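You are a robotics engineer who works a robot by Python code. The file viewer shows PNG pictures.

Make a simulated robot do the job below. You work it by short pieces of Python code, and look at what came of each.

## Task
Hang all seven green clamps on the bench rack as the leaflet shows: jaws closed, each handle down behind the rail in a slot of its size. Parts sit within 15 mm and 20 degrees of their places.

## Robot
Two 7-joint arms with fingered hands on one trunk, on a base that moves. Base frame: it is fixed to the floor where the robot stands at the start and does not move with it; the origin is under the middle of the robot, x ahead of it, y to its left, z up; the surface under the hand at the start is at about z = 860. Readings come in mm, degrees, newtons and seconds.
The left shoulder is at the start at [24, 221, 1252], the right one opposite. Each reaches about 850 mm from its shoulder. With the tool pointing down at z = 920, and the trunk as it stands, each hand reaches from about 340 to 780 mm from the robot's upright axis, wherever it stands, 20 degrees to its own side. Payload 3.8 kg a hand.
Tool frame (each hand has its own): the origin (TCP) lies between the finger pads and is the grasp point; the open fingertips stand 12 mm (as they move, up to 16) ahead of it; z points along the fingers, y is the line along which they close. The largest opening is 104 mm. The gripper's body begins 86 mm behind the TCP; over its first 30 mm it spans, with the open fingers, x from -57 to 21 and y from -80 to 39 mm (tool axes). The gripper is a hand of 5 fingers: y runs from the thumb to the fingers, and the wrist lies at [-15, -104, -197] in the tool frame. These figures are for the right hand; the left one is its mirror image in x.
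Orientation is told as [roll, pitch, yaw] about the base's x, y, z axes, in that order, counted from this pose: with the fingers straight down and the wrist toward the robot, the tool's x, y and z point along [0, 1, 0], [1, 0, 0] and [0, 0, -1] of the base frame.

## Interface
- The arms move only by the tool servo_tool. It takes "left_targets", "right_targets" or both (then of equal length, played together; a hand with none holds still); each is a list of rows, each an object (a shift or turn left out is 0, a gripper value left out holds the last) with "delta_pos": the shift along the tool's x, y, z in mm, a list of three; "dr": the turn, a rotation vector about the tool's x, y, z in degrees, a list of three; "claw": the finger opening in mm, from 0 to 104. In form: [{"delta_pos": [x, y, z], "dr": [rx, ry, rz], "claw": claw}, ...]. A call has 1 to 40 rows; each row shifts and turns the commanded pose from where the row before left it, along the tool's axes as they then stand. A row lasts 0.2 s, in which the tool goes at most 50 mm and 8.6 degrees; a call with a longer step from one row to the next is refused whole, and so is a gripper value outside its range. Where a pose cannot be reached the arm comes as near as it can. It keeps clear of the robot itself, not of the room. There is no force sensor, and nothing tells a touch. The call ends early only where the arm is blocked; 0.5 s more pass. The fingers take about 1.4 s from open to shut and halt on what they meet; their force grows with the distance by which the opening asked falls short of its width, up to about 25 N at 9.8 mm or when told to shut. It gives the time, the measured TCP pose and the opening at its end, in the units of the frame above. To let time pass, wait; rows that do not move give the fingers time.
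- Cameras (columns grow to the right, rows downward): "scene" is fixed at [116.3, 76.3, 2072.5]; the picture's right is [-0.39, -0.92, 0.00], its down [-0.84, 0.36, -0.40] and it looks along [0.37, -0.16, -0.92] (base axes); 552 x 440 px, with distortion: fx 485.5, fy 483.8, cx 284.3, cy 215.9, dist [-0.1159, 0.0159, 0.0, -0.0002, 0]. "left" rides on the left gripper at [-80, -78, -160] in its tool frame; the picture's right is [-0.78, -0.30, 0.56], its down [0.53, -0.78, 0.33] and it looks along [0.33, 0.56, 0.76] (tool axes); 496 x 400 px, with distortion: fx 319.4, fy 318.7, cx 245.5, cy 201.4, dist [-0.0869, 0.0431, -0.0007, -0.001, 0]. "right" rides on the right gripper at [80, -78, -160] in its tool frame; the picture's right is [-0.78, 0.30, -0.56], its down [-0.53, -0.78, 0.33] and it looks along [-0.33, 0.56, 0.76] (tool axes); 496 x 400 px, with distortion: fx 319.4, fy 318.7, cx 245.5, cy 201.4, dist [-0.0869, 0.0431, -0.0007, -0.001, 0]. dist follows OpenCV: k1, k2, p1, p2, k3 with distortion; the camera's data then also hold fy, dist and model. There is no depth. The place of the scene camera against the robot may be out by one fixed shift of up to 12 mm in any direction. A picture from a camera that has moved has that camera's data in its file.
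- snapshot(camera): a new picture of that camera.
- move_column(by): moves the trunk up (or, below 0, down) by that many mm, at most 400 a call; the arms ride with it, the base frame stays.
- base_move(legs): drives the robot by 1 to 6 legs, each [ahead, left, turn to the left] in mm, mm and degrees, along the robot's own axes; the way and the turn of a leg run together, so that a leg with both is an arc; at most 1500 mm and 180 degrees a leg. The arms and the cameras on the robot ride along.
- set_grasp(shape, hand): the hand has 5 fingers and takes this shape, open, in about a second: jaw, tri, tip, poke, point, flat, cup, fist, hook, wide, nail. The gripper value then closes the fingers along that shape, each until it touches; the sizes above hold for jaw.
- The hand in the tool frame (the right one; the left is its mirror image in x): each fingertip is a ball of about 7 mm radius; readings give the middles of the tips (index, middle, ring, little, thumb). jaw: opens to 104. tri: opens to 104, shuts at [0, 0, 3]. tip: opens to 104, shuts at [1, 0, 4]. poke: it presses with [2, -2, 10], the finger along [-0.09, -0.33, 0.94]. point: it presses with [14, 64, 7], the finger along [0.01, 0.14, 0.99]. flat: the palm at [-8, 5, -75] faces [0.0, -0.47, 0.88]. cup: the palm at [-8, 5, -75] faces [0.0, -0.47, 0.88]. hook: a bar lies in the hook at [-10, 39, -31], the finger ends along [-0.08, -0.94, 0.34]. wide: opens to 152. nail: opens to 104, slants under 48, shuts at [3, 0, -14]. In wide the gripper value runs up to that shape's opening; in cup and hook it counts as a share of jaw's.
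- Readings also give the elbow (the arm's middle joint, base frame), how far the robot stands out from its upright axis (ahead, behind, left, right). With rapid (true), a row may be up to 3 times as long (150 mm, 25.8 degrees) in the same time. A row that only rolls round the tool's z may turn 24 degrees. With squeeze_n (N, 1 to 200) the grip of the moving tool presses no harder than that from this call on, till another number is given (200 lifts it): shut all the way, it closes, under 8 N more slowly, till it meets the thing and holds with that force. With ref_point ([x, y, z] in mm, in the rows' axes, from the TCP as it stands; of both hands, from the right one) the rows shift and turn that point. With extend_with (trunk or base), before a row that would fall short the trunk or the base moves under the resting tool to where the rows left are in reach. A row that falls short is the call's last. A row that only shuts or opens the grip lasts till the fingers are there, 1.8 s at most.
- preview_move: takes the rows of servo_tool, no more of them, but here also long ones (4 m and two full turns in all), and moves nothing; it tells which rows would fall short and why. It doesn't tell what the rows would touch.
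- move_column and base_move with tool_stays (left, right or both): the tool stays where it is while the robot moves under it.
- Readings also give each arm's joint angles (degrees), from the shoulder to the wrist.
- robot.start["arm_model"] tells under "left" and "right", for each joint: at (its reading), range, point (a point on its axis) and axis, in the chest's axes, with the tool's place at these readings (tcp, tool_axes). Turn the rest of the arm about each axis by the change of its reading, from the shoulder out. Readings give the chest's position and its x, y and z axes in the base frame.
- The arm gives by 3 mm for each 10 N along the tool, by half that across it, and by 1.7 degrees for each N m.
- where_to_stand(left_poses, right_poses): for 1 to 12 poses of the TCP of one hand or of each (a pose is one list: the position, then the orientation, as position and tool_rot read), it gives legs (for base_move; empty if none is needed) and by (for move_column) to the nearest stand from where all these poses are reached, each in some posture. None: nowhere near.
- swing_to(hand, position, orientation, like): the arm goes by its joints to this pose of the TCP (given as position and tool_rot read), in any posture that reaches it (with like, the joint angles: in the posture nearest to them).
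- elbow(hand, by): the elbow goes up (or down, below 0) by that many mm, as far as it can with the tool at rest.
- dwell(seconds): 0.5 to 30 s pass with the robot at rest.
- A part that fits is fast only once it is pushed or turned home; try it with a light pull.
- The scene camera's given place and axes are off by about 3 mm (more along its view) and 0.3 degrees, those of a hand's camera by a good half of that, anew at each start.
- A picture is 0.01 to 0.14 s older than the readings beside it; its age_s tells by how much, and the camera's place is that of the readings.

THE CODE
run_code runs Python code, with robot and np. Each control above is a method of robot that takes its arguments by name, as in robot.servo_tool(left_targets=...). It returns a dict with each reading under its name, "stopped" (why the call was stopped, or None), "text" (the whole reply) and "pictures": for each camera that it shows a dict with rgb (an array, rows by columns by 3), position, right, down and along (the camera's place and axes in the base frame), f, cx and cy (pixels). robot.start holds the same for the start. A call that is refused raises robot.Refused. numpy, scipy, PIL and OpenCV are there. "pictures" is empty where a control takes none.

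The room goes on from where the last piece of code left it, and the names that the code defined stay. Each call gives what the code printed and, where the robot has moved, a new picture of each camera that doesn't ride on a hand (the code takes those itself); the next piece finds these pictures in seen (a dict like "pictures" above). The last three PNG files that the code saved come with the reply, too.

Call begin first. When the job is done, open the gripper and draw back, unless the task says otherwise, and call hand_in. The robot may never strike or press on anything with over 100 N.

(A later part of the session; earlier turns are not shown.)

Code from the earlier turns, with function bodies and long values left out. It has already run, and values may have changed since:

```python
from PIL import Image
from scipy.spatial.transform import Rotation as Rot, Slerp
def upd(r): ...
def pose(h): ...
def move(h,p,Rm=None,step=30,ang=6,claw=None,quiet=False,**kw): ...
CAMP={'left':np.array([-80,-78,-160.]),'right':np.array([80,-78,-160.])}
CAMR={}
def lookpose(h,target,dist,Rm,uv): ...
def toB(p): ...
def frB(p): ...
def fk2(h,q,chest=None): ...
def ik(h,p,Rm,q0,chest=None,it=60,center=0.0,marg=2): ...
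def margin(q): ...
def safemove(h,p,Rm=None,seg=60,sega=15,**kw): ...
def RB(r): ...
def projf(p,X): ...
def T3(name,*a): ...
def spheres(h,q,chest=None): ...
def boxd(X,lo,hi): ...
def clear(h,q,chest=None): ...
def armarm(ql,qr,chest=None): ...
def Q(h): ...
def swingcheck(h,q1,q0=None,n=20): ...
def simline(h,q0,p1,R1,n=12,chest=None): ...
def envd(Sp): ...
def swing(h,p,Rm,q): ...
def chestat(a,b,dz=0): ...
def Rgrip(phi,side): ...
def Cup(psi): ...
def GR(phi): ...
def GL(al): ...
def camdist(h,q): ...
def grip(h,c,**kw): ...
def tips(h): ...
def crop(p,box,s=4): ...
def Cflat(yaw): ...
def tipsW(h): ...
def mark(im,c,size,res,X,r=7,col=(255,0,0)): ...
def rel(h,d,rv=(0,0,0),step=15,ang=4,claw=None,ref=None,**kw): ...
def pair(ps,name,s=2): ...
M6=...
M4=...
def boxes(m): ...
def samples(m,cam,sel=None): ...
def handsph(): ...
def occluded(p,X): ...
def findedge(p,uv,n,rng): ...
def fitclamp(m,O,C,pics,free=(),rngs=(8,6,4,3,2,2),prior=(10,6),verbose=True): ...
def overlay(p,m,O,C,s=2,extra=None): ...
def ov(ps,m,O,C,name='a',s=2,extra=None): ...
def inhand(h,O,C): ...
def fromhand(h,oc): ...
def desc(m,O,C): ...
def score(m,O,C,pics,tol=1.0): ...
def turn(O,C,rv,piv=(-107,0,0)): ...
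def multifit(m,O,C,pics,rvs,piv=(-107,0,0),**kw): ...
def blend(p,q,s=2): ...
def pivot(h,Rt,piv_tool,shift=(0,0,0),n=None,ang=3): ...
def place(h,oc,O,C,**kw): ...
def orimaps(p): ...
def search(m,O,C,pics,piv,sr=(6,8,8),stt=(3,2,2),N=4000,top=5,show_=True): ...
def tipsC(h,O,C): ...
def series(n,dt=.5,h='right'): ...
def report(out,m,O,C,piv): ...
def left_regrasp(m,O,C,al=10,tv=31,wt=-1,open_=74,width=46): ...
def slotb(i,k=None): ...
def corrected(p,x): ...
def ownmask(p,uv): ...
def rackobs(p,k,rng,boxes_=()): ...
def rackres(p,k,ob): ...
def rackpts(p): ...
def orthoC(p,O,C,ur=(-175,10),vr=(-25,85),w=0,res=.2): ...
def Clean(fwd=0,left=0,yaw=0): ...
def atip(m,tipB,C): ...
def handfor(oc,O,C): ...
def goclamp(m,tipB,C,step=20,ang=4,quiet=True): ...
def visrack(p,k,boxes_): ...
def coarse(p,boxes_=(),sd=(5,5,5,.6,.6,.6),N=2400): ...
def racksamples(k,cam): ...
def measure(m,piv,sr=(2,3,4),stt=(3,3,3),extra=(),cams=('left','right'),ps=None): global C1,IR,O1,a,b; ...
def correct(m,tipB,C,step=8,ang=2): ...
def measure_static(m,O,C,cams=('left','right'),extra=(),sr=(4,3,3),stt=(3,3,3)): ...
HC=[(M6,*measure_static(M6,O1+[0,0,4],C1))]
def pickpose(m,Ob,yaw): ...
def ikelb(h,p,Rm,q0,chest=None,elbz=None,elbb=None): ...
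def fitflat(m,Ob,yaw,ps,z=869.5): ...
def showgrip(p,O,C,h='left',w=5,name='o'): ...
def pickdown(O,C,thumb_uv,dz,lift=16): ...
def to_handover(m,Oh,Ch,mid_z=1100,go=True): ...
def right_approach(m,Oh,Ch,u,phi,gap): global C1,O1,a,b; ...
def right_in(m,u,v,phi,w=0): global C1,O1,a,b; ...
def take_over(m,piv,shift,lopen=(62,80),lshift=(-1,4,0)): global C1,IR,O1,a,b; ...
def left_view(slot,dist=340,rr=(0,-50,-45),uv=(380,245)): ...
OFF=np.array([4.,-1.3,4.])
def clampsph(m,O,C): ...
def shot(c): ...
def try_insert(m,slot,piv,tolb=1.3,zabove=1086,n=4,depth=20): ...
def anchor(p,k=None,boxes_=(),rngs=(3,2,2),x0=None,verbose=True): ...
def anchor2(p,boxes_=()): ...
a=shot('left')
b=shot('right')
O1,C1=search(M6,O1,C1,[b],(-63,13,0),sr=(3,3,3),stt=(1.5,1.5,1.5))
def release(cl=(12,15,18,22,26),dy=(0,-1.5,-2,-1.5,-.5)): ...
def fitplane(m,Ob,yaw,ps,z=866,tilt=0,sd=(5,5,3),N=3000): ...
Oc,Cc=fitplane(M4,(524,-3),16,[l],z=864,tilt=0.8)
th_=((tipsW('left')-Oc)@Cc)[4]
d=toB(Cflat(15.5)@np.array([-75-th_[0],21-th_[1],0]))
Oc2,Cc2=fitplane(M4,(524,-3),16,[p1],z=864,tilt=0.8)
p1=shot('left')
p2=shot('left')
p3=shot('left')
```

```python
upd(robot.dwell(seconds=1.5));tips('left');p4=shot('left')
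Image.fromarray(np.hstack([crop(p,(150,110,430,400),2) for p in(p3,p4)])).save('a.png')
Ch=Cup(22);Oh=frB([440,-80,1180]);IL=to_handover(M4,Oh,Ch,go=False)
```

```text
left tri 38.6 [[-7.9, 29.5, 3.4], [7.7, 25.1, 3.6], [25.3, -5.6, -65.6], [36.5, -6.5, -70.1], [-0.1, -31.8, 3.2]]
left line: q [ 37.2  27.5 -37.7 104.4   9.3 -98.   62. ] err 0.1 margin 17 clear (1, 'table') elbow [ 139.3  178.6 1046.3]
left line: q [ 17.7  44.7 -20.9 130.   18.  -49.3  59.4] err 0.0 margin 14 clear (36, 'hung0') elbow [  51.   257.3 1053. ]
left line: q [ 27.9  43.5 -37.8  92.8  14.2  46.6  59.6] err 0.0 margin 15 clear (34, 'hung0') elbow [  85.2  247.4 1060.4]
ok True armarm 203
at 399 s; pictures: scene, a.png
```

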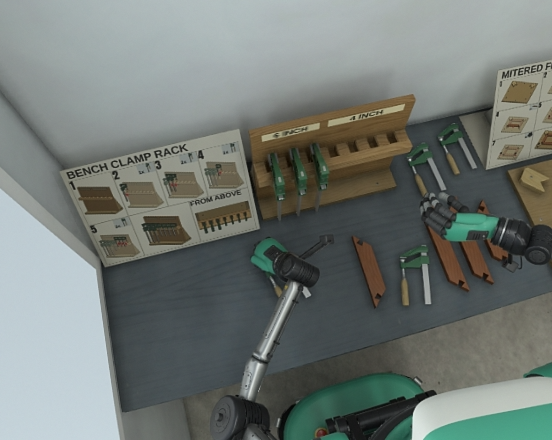

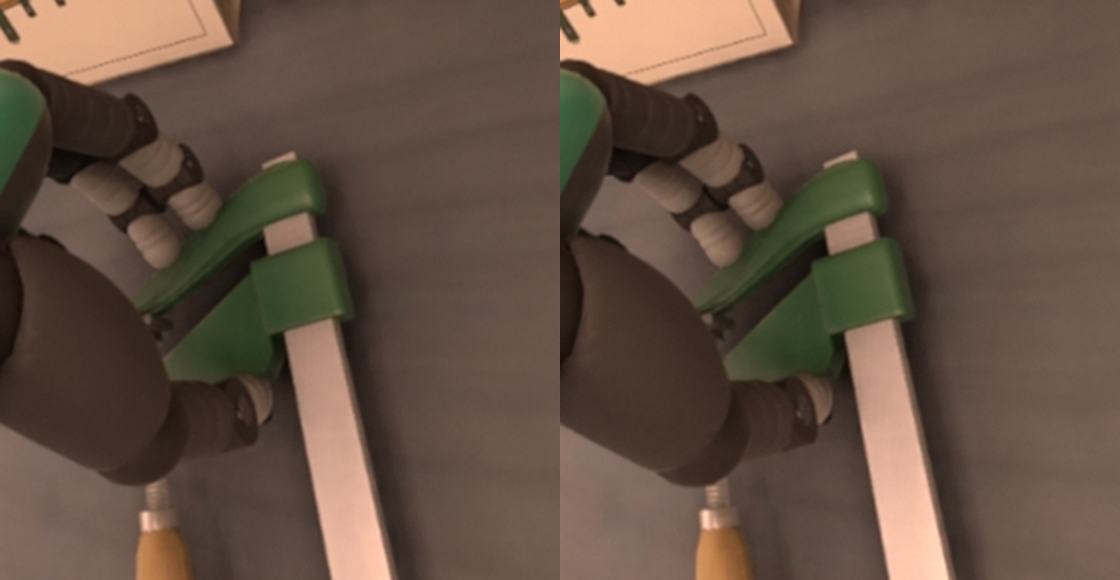

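```python
IL=to_handover(M4,Oh,Ch)
def right_approach(m,Oh,Ch,u,phi,gap,piv=(-40,28,0)):
    global O1,C1,a,b
    grip('right',gap)
    safemove('right',Oh+Ch@np.array([u,-72,-70]),Ch@GR(phi),seg=110,sega=20)
    move('right',Oh+Ch@np.array([u,-62,0]),Ch@GR(phi),step=20)
    a=shot('left');b=shot('right');O1,C1=fromhand('left',IL)
    O1,C1=search(m,O1,C1,[a,b],piv,sr=(4,3,3),stt=(3,3,3));tipsC('left',O1,C1)
    o,c=search(m,O1,C1,[b],piv,sr=(1,1,1),stt=(1.5,1.5,1.5))
    ov([a,b],m,O1,C1)
right_approach(M4,Oh,Ch,-42,5,32)
```

```text
left line: q [ 37.2  27.5 -37.7 104.4   9.3 -98.   62. ] err 0.1 margin 17 clear (1, 'table') elbow [ 139.3  178.6 1046.3]
left line: q [ 17.7  44.7 -20.9 130.   18.  -49.3  59.4] err 0.0 margin 14 clear (36, 'hung0') elbow [  51.   257.3 1053. ]
left line: q [ 27.9  43.5 -37.8  92.8  14.2  46.6  59.6] err 0.0 margin 15 clear (34, 'hung0') elbow [  85.2  247.4 1060.4]
ok True armarm 203
left [ 454.8 -102.1 1097.1] [-30.3 -32.3  -1.8] gap 38.2 q [ 17.7  44.4 -21.3 130.   17.5 -49.3  59.6] elb [  85.8  248.8 1049.8] t 404.7
   err [-0.6 -1.5 -2.9] 0.0
left [ 450.3 -133.8 1140.6] [-90.  -77.9  13.8] gap 37.8 q [ 27.6  43.4 -37.4  93.   13.8  46.5  59.9] elb [ 117.9  233.7 1058. ] t 408.8
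   err [-0.  -0.1 -1.4] 0.1
[  83.8  248.  1058. ]
left tri 37.8 [[-9.5, 28.6, 3.7], [10.0, 24.0, 3.7], [25.3, -5.6, -65.6], [36.5, -6.5, -70.1], [2.2, -30.7, 3.4]]
right [ 369.1 -226.6 1137.8] [-85.1   0.2 103.7] gap 30.4 q [ 33.7  56.8 -45.3 134.   52.2 -17.  -76.5] elb [  -6.4 -623.5 1112.4] t 411.4
   err [-2.2 -0.2 -0.2] 0.3
right [ 365.9 -157.1 1138.5] [-85.    0.2 104.2] gap 30.4 q [ 31.2  38.4 -46.3 132.6  36.5 -29.9 -72.4] elb [  28.2 -556.4 1052.5] t 412.7
   err [ 1.7 -1.   0.5] 0.4
score 121/157 O [ 440.1  -84.  1176.5] tip [ 488.6  -63.4 1012.7] lean fwd 1.5 left 0.0 yaw 21.4
left tips in clamp [[-5.6, 28.0, 1.3], [-12.8, 42.6, 0.9], [-66.0, 23.6, 1.6]]
score 82/101 O [ 435.4  -87.9 1176.6] tip [ 488.5  -63.5 1014.7] lean fwd -0.1 left -1.3 yaw 21.5
at 413 s; pictures: scene, a.png
```

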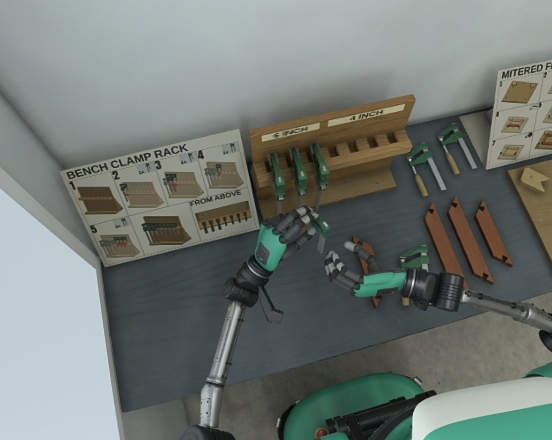

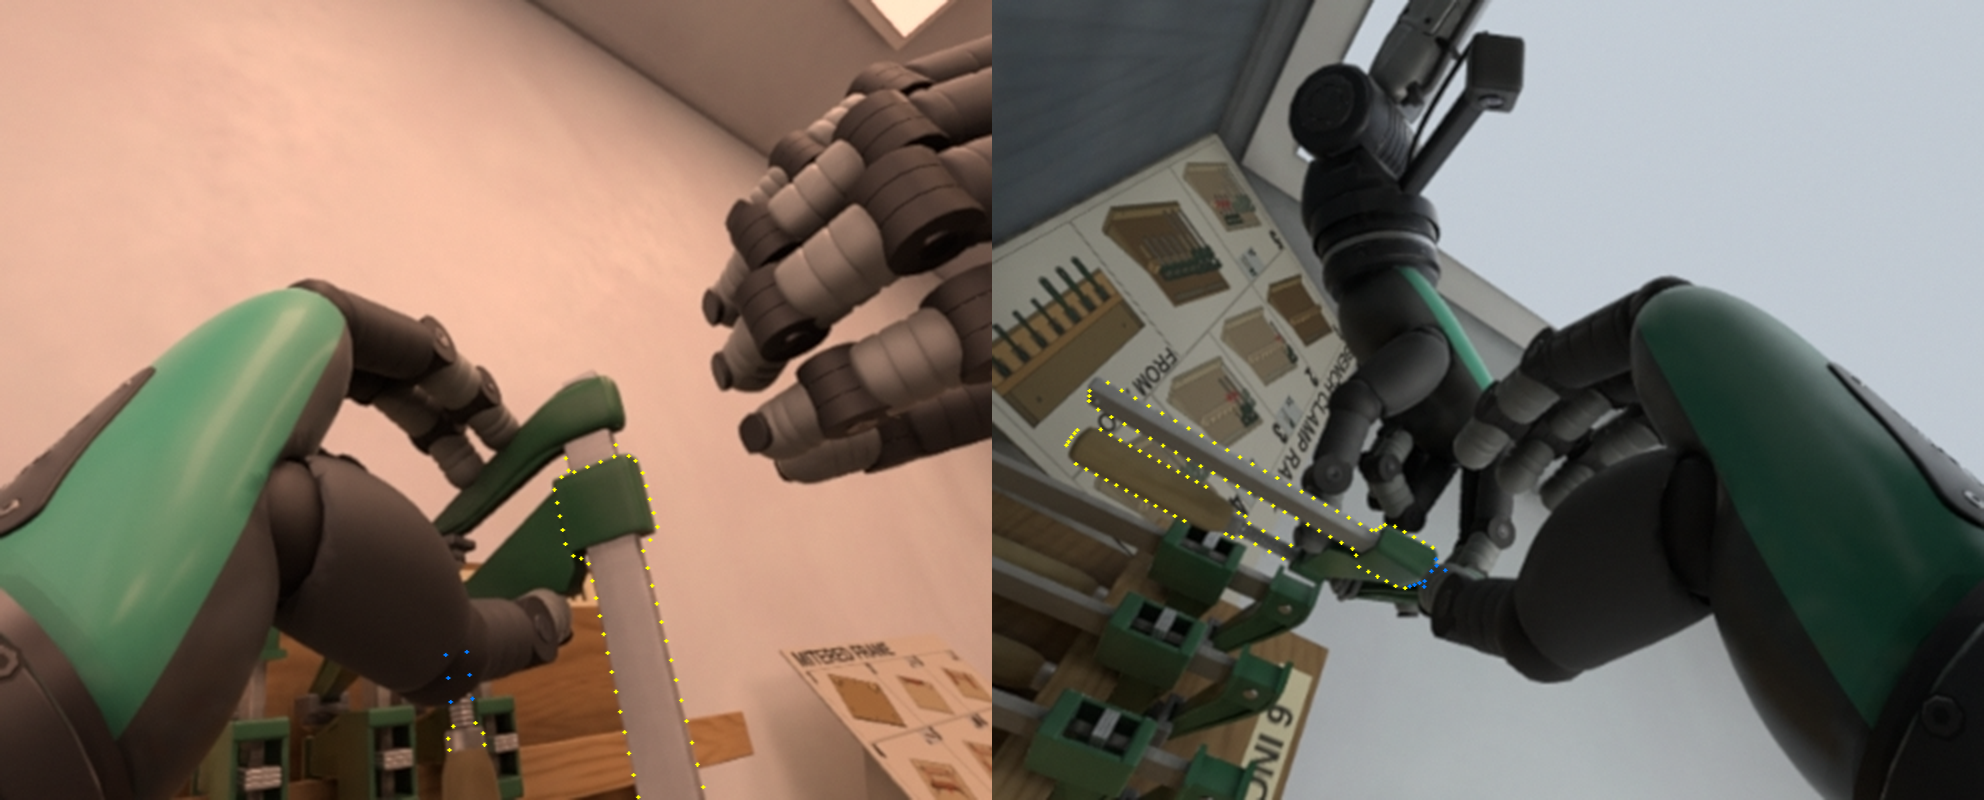

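```python
im1=crop(b,(135,235,245,325),8);im2=crop(a,(220,175,345,325),5)
g=lambda im:np.clip(255*(im/255.)**.6,0,255).astype(np.uint8)
Image.fromarray(g(im1)).save('a.png');Image.fromarray(g(im2)).save('b.png')
print(((np.array(b['position'])-O1)@C1).round(0),((np.array(a['position'])-O1)@C1).round(0))
```

```text
[-108. -220.  -81.] [-97. -64. 162.]
at 413 s; pictures: a.png, b.png
```

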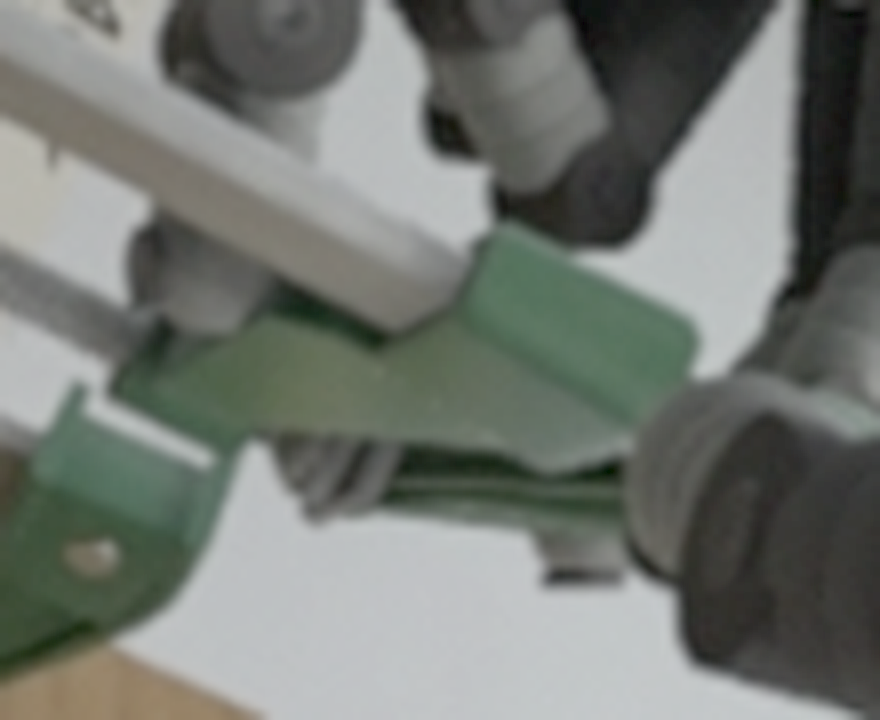

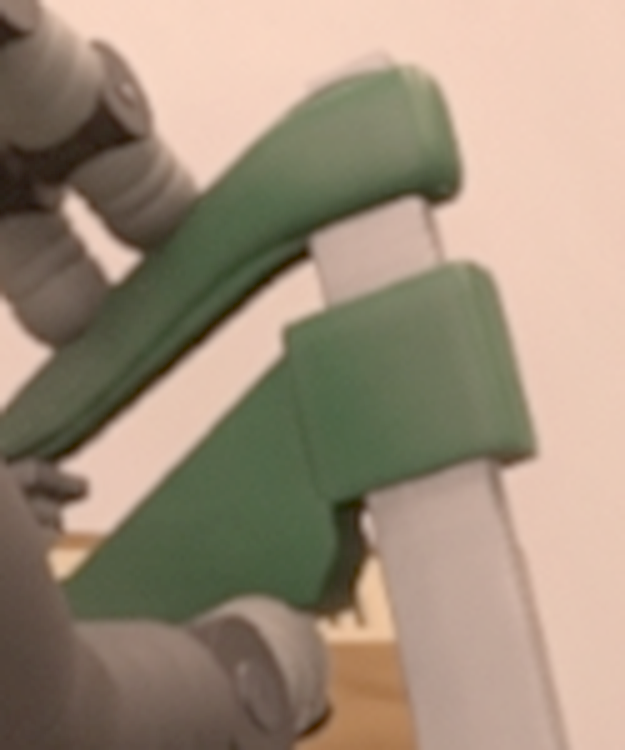

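```python
q0=Q('right')
qa=simline('right',q0,O1+C1@np.array([-45,8,0]),C1@GR(-8))
for ph in(-8,-22):
  for s in (4,7):
    C=Clean(-2,0,6);O=atip(M4,[651.5,slotb(s),1095],C)
    qb=simline('right',qa,O+C@np.array([-45,8,0]),C@GR(ph));O=atip(M4,[651.5,slotb(s),977],C);qc=simline('right',qb,O+C@np.array([-45,8,0]),C@GR(ph))
```

```text
right line: q [ 35.7  32.7 -52.3 116.3  34.6 -11.6 -81. ] err 0.1 margin 13 clear (79, 'hung0') elbow [ 126.7 -519.6 1046.6]
right line: q [ 52.1  32.2 -47.7  97.4  40.  -11.6 -79.8] err 0.0 margin 29 clear (10, 'hung0') elbow [ 180.2 -518.9 1100.5]
right line: q [ 43.9  30.9 -52.9  88.9  36.6   3.5 -83.1] err 0.0 margin 47 clear (-14, 'hung0') elbow [ 157.1 -511.6 1067.7]
right line: q [ 75.8  61.1 -78.8  97.6  46.5  12.7 -60.9] err 0.0 margin 28 clear (36, 'hung0') elbow [ 132.3 -623.3 1210.7]
right line: q [ 60.7  55.5 -76.7  89.1  47.5  23.5 -71.9] err 0.0 margin 47 clear (4, 'rack') elbow [ 135.  -606.3 1159.4]
right line: q [ 48.8  30.4 -48.8  92.1  32.4   5.6 -84.3] err 0.0 margin 29 clear (10, 'hung0') elbow [ 174.  -510.1 1085.3]
right line: q [ 42.2  27.2 -53.7  80.   28.9  21.4 -86.8] err 0.0 margin 50 clear (-14, 'hung0') elbow [ 156.6 -493.9 1056.1]
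right line: q [ 57.2  54.9 -60.8  92.5  37.4  22.9 -69.9] err 0.0 margin 28 clear (36, 'hung0') elbow [ 133.2 -606.  1155.6]
right line: q [ 48.1  48.  -63.3  80.3  35.1  35.8 -76. ] err 0.0 margin 52 clear (4, 'rack') elbow [ 133.5 -581.2 1112.3]
at 413 s; pictures: none, as the robot has not moved
```

```python
right_in(M4,-45,6,-8,w=1)
```

```text
score 100/126 O [ 436.8  -83.4 1175.1] tip [ 493.8  -60.7 1014.2] lean fwd -1.3 left -1.0 yaw 20.5
[[-48.8, 10.6, 23.9], [-32.8, 8.1, 23.8], [-17.7, 2.2, 23.6], [-3.5, -10.8, 25.4], [-44.5, 9.1, -23.9]]
score 79/98 O [ 437.8  -82.3 1175.6] tip [ 493.8  -60.8 1014.2] lean fwd -1.0 left -0.6 yaw 20.4
right tips in clamp [[-49.1, 9.6, 23.4], [-33.1, 7.0, 23.3], [-45.0, 8.1, -24.4]]
at 415 s; pictures: scene, a.png
```

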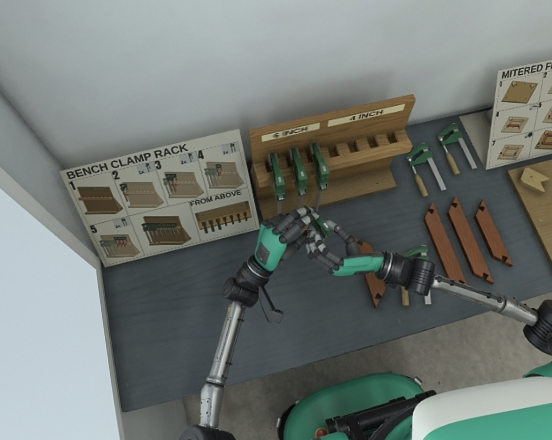

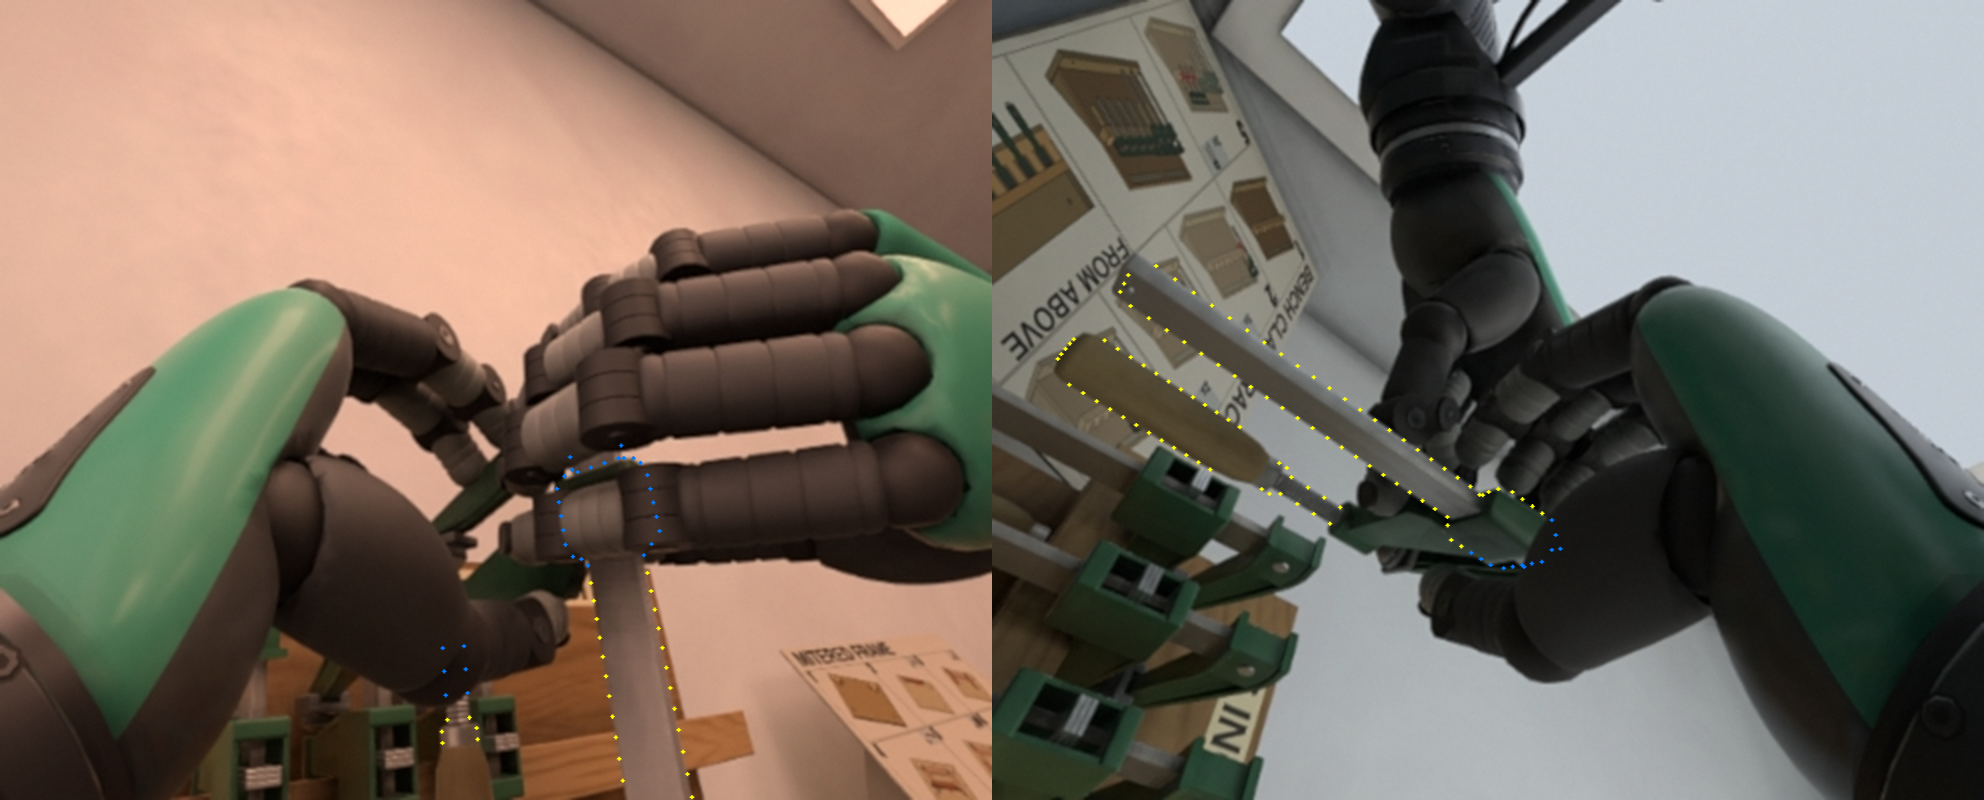

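```python
take_over(M4,(-45,13,0),(-1.5,5,0),lopen=(48,64),lshift=(0,3,0))
```

```text
right B [ 447.7  -78.4 1129.4] [-96.5  -0.4 103.2] gap 30.4 err [ 0.4  0.4 -0.4]
right jaw 1.0 [[6.2, 6.0, 5.4], [-11.1, 8.5, 2.7], [-28.1, 6.9, 1.3], [-43.0, 5.0, -12.6], [-0.6, -12.7, 3.3]]
score 96/120 O [ 438.3  -87.1 1174.9] tip [ 484.8  -59.1 1011.5] lean fwd 2.0 left -2.0 yaw 23.3
left B [ 467.6  -66.5 1140.8] [-89.7 -77.9  13.6] gap 63.6 err [0.4 1.1 0.4]
421.1 [  7.3   8.1   4.8 -10.4   8.4   4.4   0.8 -11.1   3. ] score 82/93 O [ 438.6  -91.4 1174.3] tip [ 478.6  -50.4 1012. ] lean fwd 5.1 left -8.8 yaw 16.4
422.3 [  7.3   8.1   4.8 -10.4   8.4   4.4   0.8 -11.1   3. ] score 81/93 O [ 438.4  -91.  1174.3] tip [ 478.8  -51.1 1011.8] lean fwd 5.0 left -8.5 yaw 16.4
423.5 [  5.7   8.1   4.4 -10.4   8.4   4.4   0.8 -11.1   3. ] score 78/93 O [ 439.2  -90.1 1175.1] tip [ 477.9  -51.1 1012. ] lean fwd 5.6 left -8.2 yaw 16.3
score 97/118 O [ 437.9  -91.4 1174.4] tip [ 481.2  -47.6 1013.7] lean fwd 4.1 left -10.2 yaw 15.5
left tips in clamp [[3.7, 34.2, 12.8], [1.0, 52.7, 14.2], [-73.1, 28.8, -2.0]]
[[-51.1, 17.6, 8.6], [-35.5, 15.3, 11.5], [-18.6, 8.3, 10.2], [-5.4, -4.5, 10.3], [-43.1, 17.5, -9.6]]
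at 424 s; pictures: scene, a.png
```

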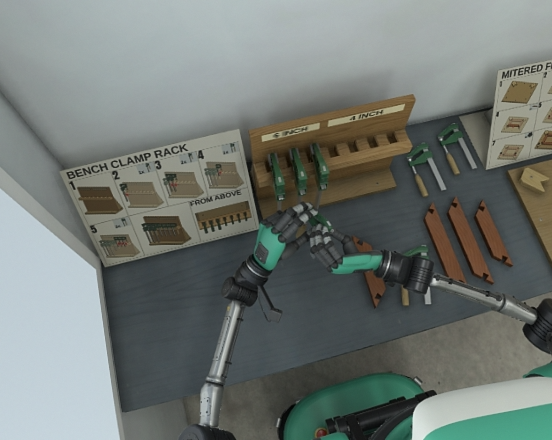

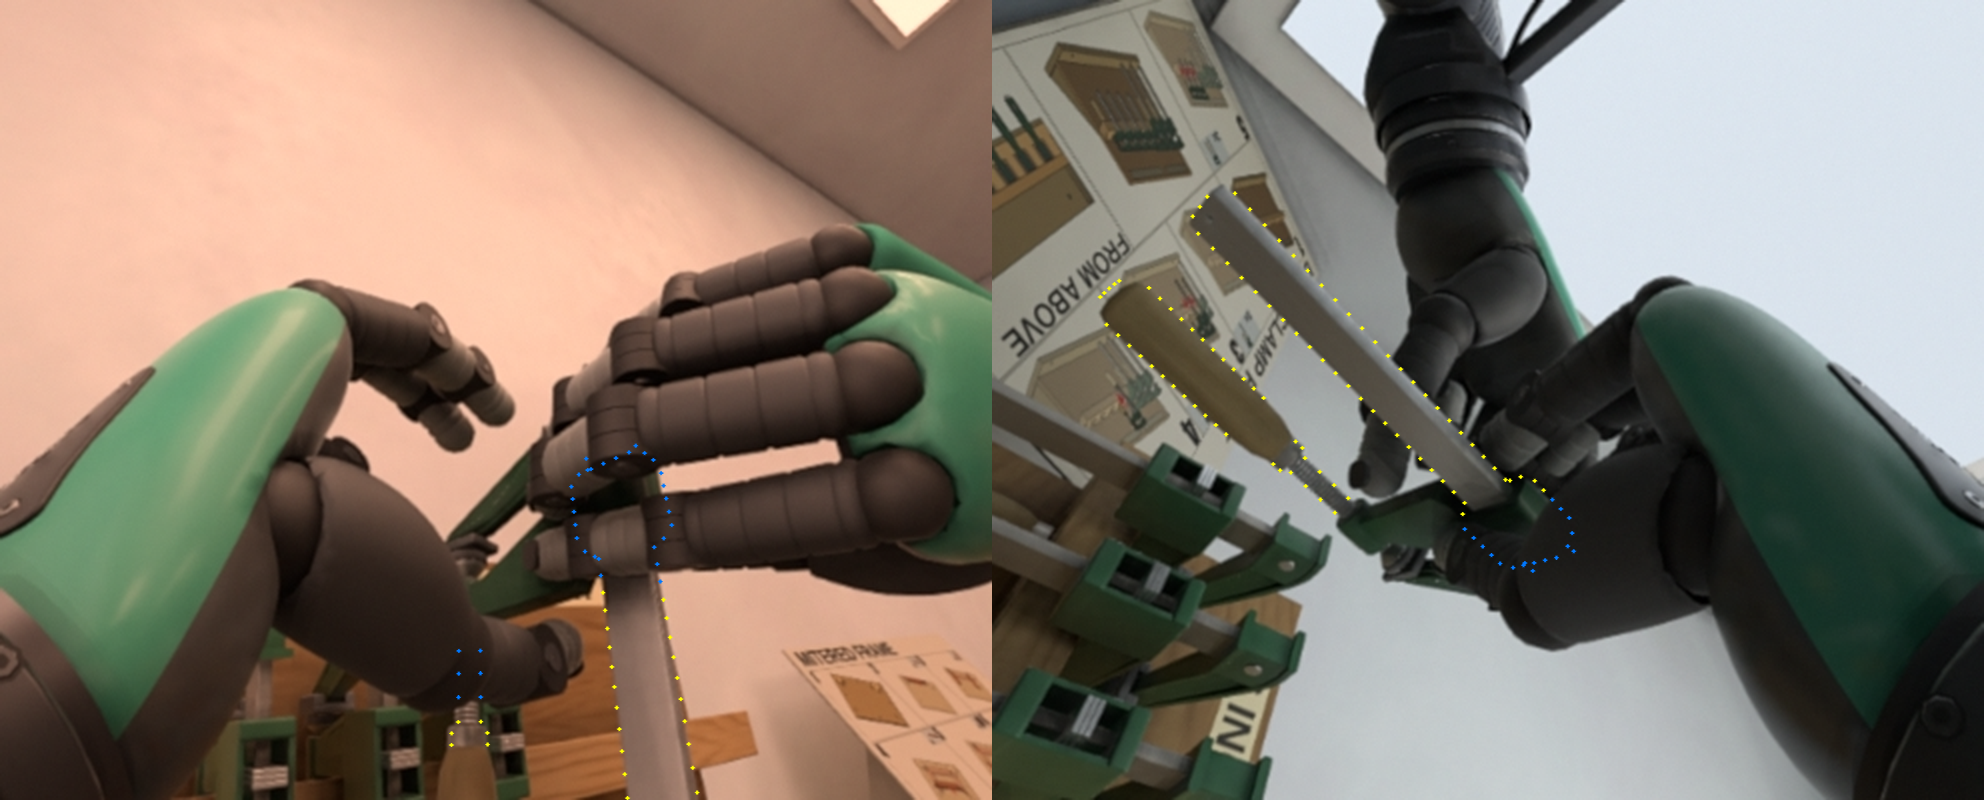

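```python
o1=series(5,1.2);o,c=report(o1,M4,O1,C1,(-45,15,0))
print(((tipsW('right')-o)@c).round(1).tolist())
```

```text
424.7 [  5.7   8.1   4.4 -10.4   8.4   4.4   0.1 -11.    3.6] score 76/93 O [ 440.6  -88.  1175.1] tip [ 479.3  -49.3 1011.9] lean fwd 5.6 left -8.2 yaw 16.1
425.9 [  5.7   8.1   4.4 -10.4   8.4   4.4   0.1 -11.    3.6] score 75/93 O [ 441.9  -85.2 1175.1] tip [ 481.1  -48.1 1011.6] lean fwd 5.4 left -7.8 yaw 15.5
427.1 [  5.7   8.1   4.4 -10.4   8.4   4.4   0.1 -11.    3.6] score 75/93 O [ 442.   -85.3 1175. ] tip [ 481.1  -48.1 1011.6] lean fwd 5.5 left -7.8 yaw 15.5
428.3 [  6.2   7.    4.7 -10.4   8.4   4.4   0.1 -11.    3.6] score 77/93 O [ 442.   -84.7 1175.4] tip [ 481.5  -50.3 1011.4] lean fwd 5.4 left -6.9 yaw 15.2
429.5 [  6.2   7.    4.7 -10.4   8.4   4.4   0.  -11.7   3.2] score 76/93 O [ 442.   -85.8 1174.9] tip [ 481.4  -49.5 1011.3] lean fwd 5.4 left -7.4 yaw 15.7
[[-50.5, 14.4, 5.1], [-34.6, 11.1, 8.5], [-17.9, 4.6, 7.1], [-5.2, -9.8, 5.7], [-42.1, 13.7, -12.7]]
at 430 s; pictures: scene
```

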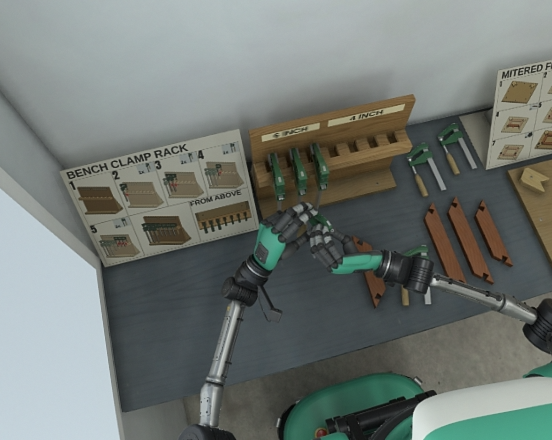

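```python
IR=inhand('right',O1,C1)
left_view(4)
b=shot('right');O1,C1=fromhand('right',IR);O1,C1=search(M4,O1,C1,[b],(-45,15,0),sr=(3,3,3),stt=(1.,1.,1.));IR=inhand('right',O1,C1);tips('right')
print('IR',IR[0],Rot.from_matrix(IR[1]@GR(0)).as_rotvec(degrees=True))
goclamp(M4,np.array([545,slotb(4)-15,1110])-OFF,Clean(2,0,9));tips('right')
goclamp(M4,np.array([646,slotb(4),1100])-OFF,Clean(-2,0,6));tips('right')
tip=measure(M4,(-45,15,0));print(tip)
```

```text
left B [ 450.    -2.9 1154.3] [-89.7 -77.9  13.6] gap 63.6 err [ 0.5 -2.5  0.4]
[ 584.7  -37.9 1205.4]
left line: q [ 33.4  65.6 -34.3 106.4  13.3  29.3  71.8] err 0.0 margin 38 clear (61, 'lwall') elbow [  58.8  319.4 1148.9]
left line: q [ 91.   56.6 -88.1  91.3 -20.   11.1 108.9] err 0.0 margin 38 clear (13, 'hung0') elbow [ 153.8  288.3 1249.2]
not moved
[  56.   282.1 1085.7]
score 77/93 O [ 436.4  -93.3 1174.4] tip [ 483.9  -48.8 1015. ] lean fwd 2.5 left -10.3 yaw 15.9
right jaw 0.3 [[6.2, 7.0, 4.7], [-11.8, 6.7, 3.6], [-27.5, 4.1, 0.0], [-42.4, 3.6, -11.8], [0.0, -11.7, 3.2]]
IR [-45.4  -8.9  -9.9] [5.9 5.9 9.4]
right jaw 0.3 [[6.2, 7.0, 4.7], [-11.8, 6.7, 3.6], [-27.5, 4.1, 0.0], [-42.4, 3.6, -11.8], [-0.5, -13.0, 3.1]]
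right [ 562.1 -260.3 1214.4] [-97.6  10.2  93.2] gap 0.0 q [ 67.4  40.4 -62.8  97.2  64.5 -12.2 -95.3] elb [ 113.7 -574.2 1162.9] t 434.5
   err [-2.2 -1.7  2.6] 0.3
right jaw 0.0 [[6.2, 7.0, 4.7], [-11.4, 6.9, 3.4], [-27.5, 4.1, 0.0], [-42.6, 2.4, -11.0], [0.1, -11.9, 3.4]]
left anchor 46/46 [4.8, -0.2, 2.5, 0.2, -0.2, -0.2] right anchor 60/66 [2.9, -0.4, 4.0, -0.1, -0.5, -0.1] score 120/142 O [ 583.9 -181.1 1263.8] tip [ 640.8 -175.9 1101.5] lean fwd -0.2 left 0.6 yaw 7.1
IR [-45.1  -7.8  -5.5] [4.7 8.3 9.4]
[ 640.8 -175.9 1101.5]
at 435 s; pictures: scene, a.png
```

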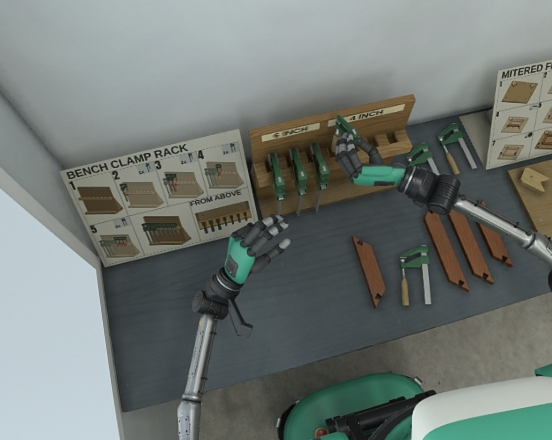

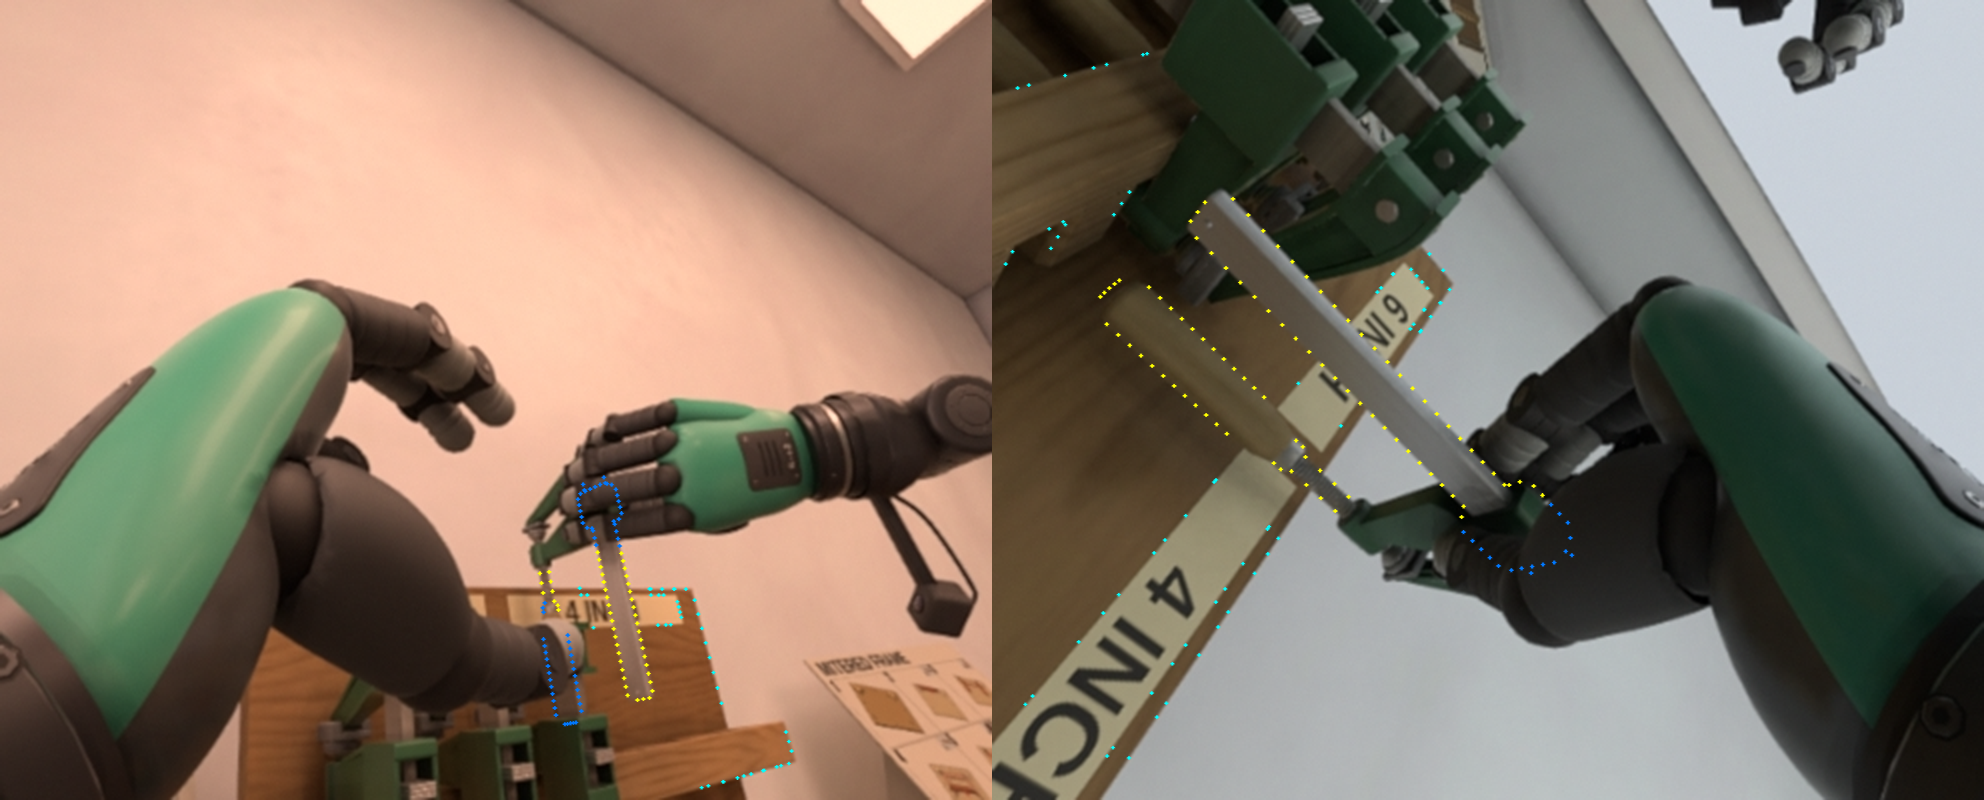

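```python
def hungboxes():
    out=[]
    for m,O,C in HC:
        Ob=toB(O);hw=11 if m is M6 else 8
        out.append((np.array([Ob[0]-18,Ob[1]-hw,1062]),np.array([668,Ob[1]+hw,Ob[2]+2])))
    return out
def losfree(c,t):
    P=np.linspace(c,t,120)
    return not any(((P>lo)&(P<hi)).all(1).any() for lo,hi in hungboxes())
def findview(slot,qr_list,N=500,seed=0,chest=None,q0=None):
    rng=np.random.default_rng(seed);T=np.array([652,slotb(slot),1085.]);res=[];q0=Q('left') if q0 is None else q0
    for i in range(N):
        rr=[rng.uniform(-100,10),rng.uniform(-85,-35),rng.uniform(-50,40)];Rv=RB(rr);dist=rng.uniform(260,380);uv=(rng.uniform(350,430),rng.uniform(230,330))
        pv=lookpose('left',frB(T),dist,Rv,uv);cam=toB(pv+Rv@CAMP['left']);d=cam-T
        az=np.degrees(np.arctan2(d[1],-d[0]));el=np.degrees(np.arcsin(d[2]/dist))
        if not(8<az<50 and 8<el<45) or not losfree(cam,T+[0,8,0]): continue
        top=projf(dict(shotL,position=pv+Rv@CAMP['left'],right=Rv@CAMR['left'][:,0],down=Rv@CAMR['left'][:,1],along=Rv@CAMR['left'][:,2]),np.array([frB(T+[-56,-5,110])]))[0]
        if not(275<top[0]<490 and 10<top[1]<390): continue
        q,e,pts=ik('left',pv,Rv,q0,chest)
        if e>1 or margin(q)<15 or toB(pts[3])[1]>315: continue
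        cl=clear('left',q,chest)[0];aa=min(armarm(q,qr) for qr in qr_list)
        if cl<22 or aa<35: continue
        res.append((dist+.8*np.abs(q-q0).max(),rr,dist,uv,az,el,cl,aa,pv,Rv,q))
    res.sort(key=lambda x:x[0])
    for r in res[:5]: print(np.round(r[1]),round(r[2]),np.round(r[3]),'az %.0f el %.0f cl %d aa %d'%r[4:8],toB(r[8]),r[10])
    return res
shotL={k:v for k,v in shot('left').items() if k not in('raw','om','occ0')}
pr,Rr_=pose('right');qlow=ik('right',pr+frB([10,0,-125]),Rr_,Q('right'))[0]
print(Q('left'));res=findview(4,[Q('right'),qlow],N=2500)
```

```text
[ 23.1  52.8 -32.4  94.8  17.5  51.8  63.7]
[-11. -71.  -4.] 346 [406. 295.] az 10 el 11 cl 29 aa 36 [ 508.8  -83.7 1162. ] [  7.2   0.8 -13.9 120.6  -4.  -17.1   9.2]
[-20. -72.  -6.] 354 [406. 313.] az 19 el 11 cl 26 aa 53 [ 519.   -59.8 1169. ] [ 13.4  21.2 -14.7 116.6  11.7  -9.8  20.2]
[-12. -39. -26.] 325 [385. 323.] az 29 el 45 cl 35 aa 39 [ 621.1  -98.6 1225.5] [ 124.5   35.8 -127.4   84.6   36.3   -1.1   91. ]
[-46. -64.  26.] 361 [383. 328.] az 11 el 15 cl 33 aa 43 [ 503.6  -83.5 1173.8] [  6.3  -3.3 -11.7 122.    1.8 -18.7  14.9]
[ -7. -67.  -8.] 368 [393. 273.] az 10 el 10 cl 40 aa 48 [ 487.1  -80.9 1154.9] [  4.3   3.5 -14.8 126.   -5.2 -22.4  10.9]
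at 435 s; pictures: none, as the robot has not moved
```

```python
r_=res[1];pv,Rv=r_[8],r_[9];pv=pv+frB([-8,3,8])
qv=simline('left',Q('left'),pv,Rv);print(armarm(qv,Q('right')),armarm(qv,qlow))
if clear('left',qv)[0]>20: safemove('left',pv,Rv,seg=50,sega=18)
tip=measure(M4,(-45,15,0),sr=(2,2,3),stt=(2,2,2));tips('right')
```

```text
left line: q [ 12.9  22.8 -14.5 118.9   8.3 -11.1  25.1] err 0.0 margin 25 clear (34, 'hung0') elbow [ 45.3 164.8 990.3]
58.187232020139064 72.40078082230123
left [ 497.8 -128.8 1177.6] [-19.7 -71.9 -14.1] gap 63.6 q [ 13.   22.7 -14.7 119.1   7.5 -11.4  25.7] elb [ 70.9 155.4 990.6] t 437.7
   err [-0.1 -0.5  0.6] 0.1
left anchor 107/116 [4.1, 0.3, 1.7, 0.2, -0.0, -0.1] right anchor 58/62 [1.3, -1.9, 4.5, -0.0, -0.5, -0.1] score 142/172 O [ 583.7 -181.3 1263.3] tip [ 642.6 -178.5 1101.6] lean fwd -0.9 left 1.6 yaw 7.5
IR [-43.8  -5.   -6. ] [4.2 7.7 8.3]
right jaw 0.0 [[6.8, 6.8, 4.7], [-11.1, 7.1, 3.7], [-28.0, 4.0, -1.5], [-43.0, 2.3, -13.2], [0.1, -11.9, 3.4]]
at 438 s; pictures: scene, a.png
```

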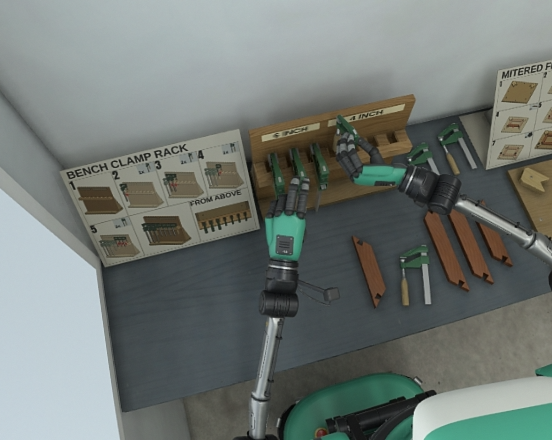

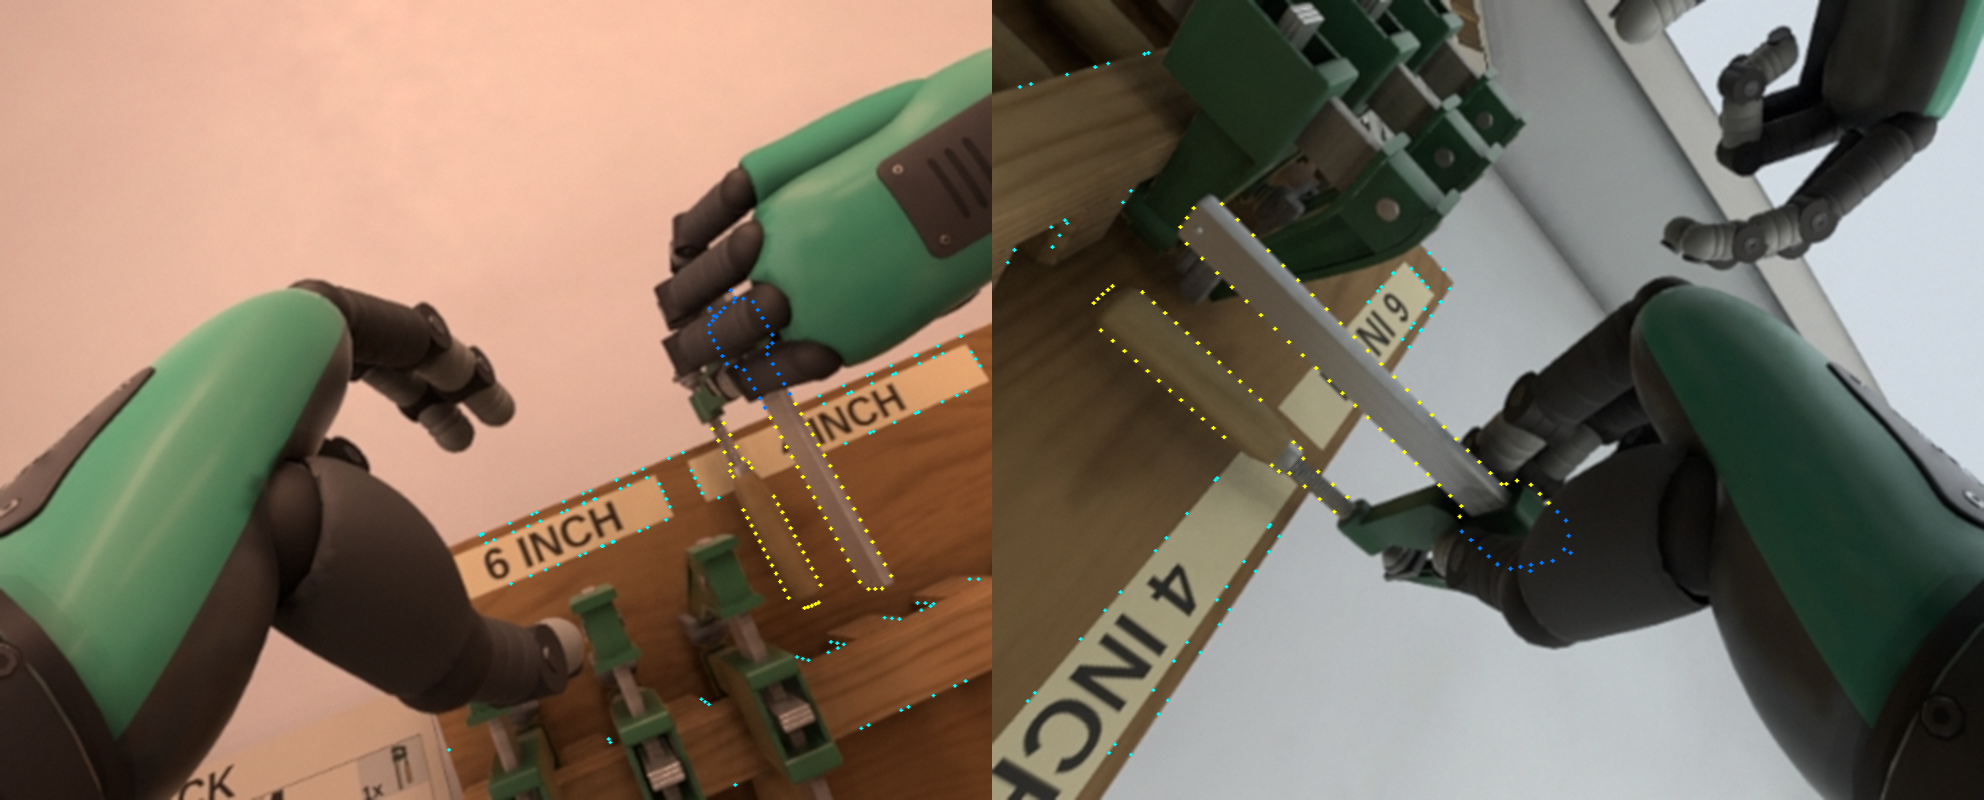

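```python
correct(M4,[650.5,slotb(4),1089],Clean(-1,0,4))
upd(robot.dwell(seconds=.5));tip=measure(M4,(-45,15,0),sr=(2,2,3),stt=(2,2,2));tips('right')
Image.fromarray(crop(a,(340,230,470,350),7)).save('b.png')
```

```text
right B [ 602.1 -176.7 1200.2] [-98.    8.3  89.8] gap 0.0 err [-0.7  0.7 -2. ]
left anchor 79/83 [3.9, 0.7, 2.4, 0.2, -0.1, -0.1] right anchor 53/55 [1.1, -1.5, 3.1, 0.0, -0.3, -0.3] score 141/169 O [ 590.6 -178.7 1249.9] tip [ 650.6 -175.  1088.6] lean fwd -1.2 left 0.0 yaw 3.8
IR [-47.3  -4.6  -5.9] [4.4 7.4 7.9]
right jaw 0.0 [[6.8, 6.8, 4.7], [-11.1, 7.1, 3.7], [-27.3, 4.8, 0.9], [-43.0, 2.3, -13.2], [0.1, -11.9, 3.4]]
at 439 s; pictures: scene, a.png, b.png
```

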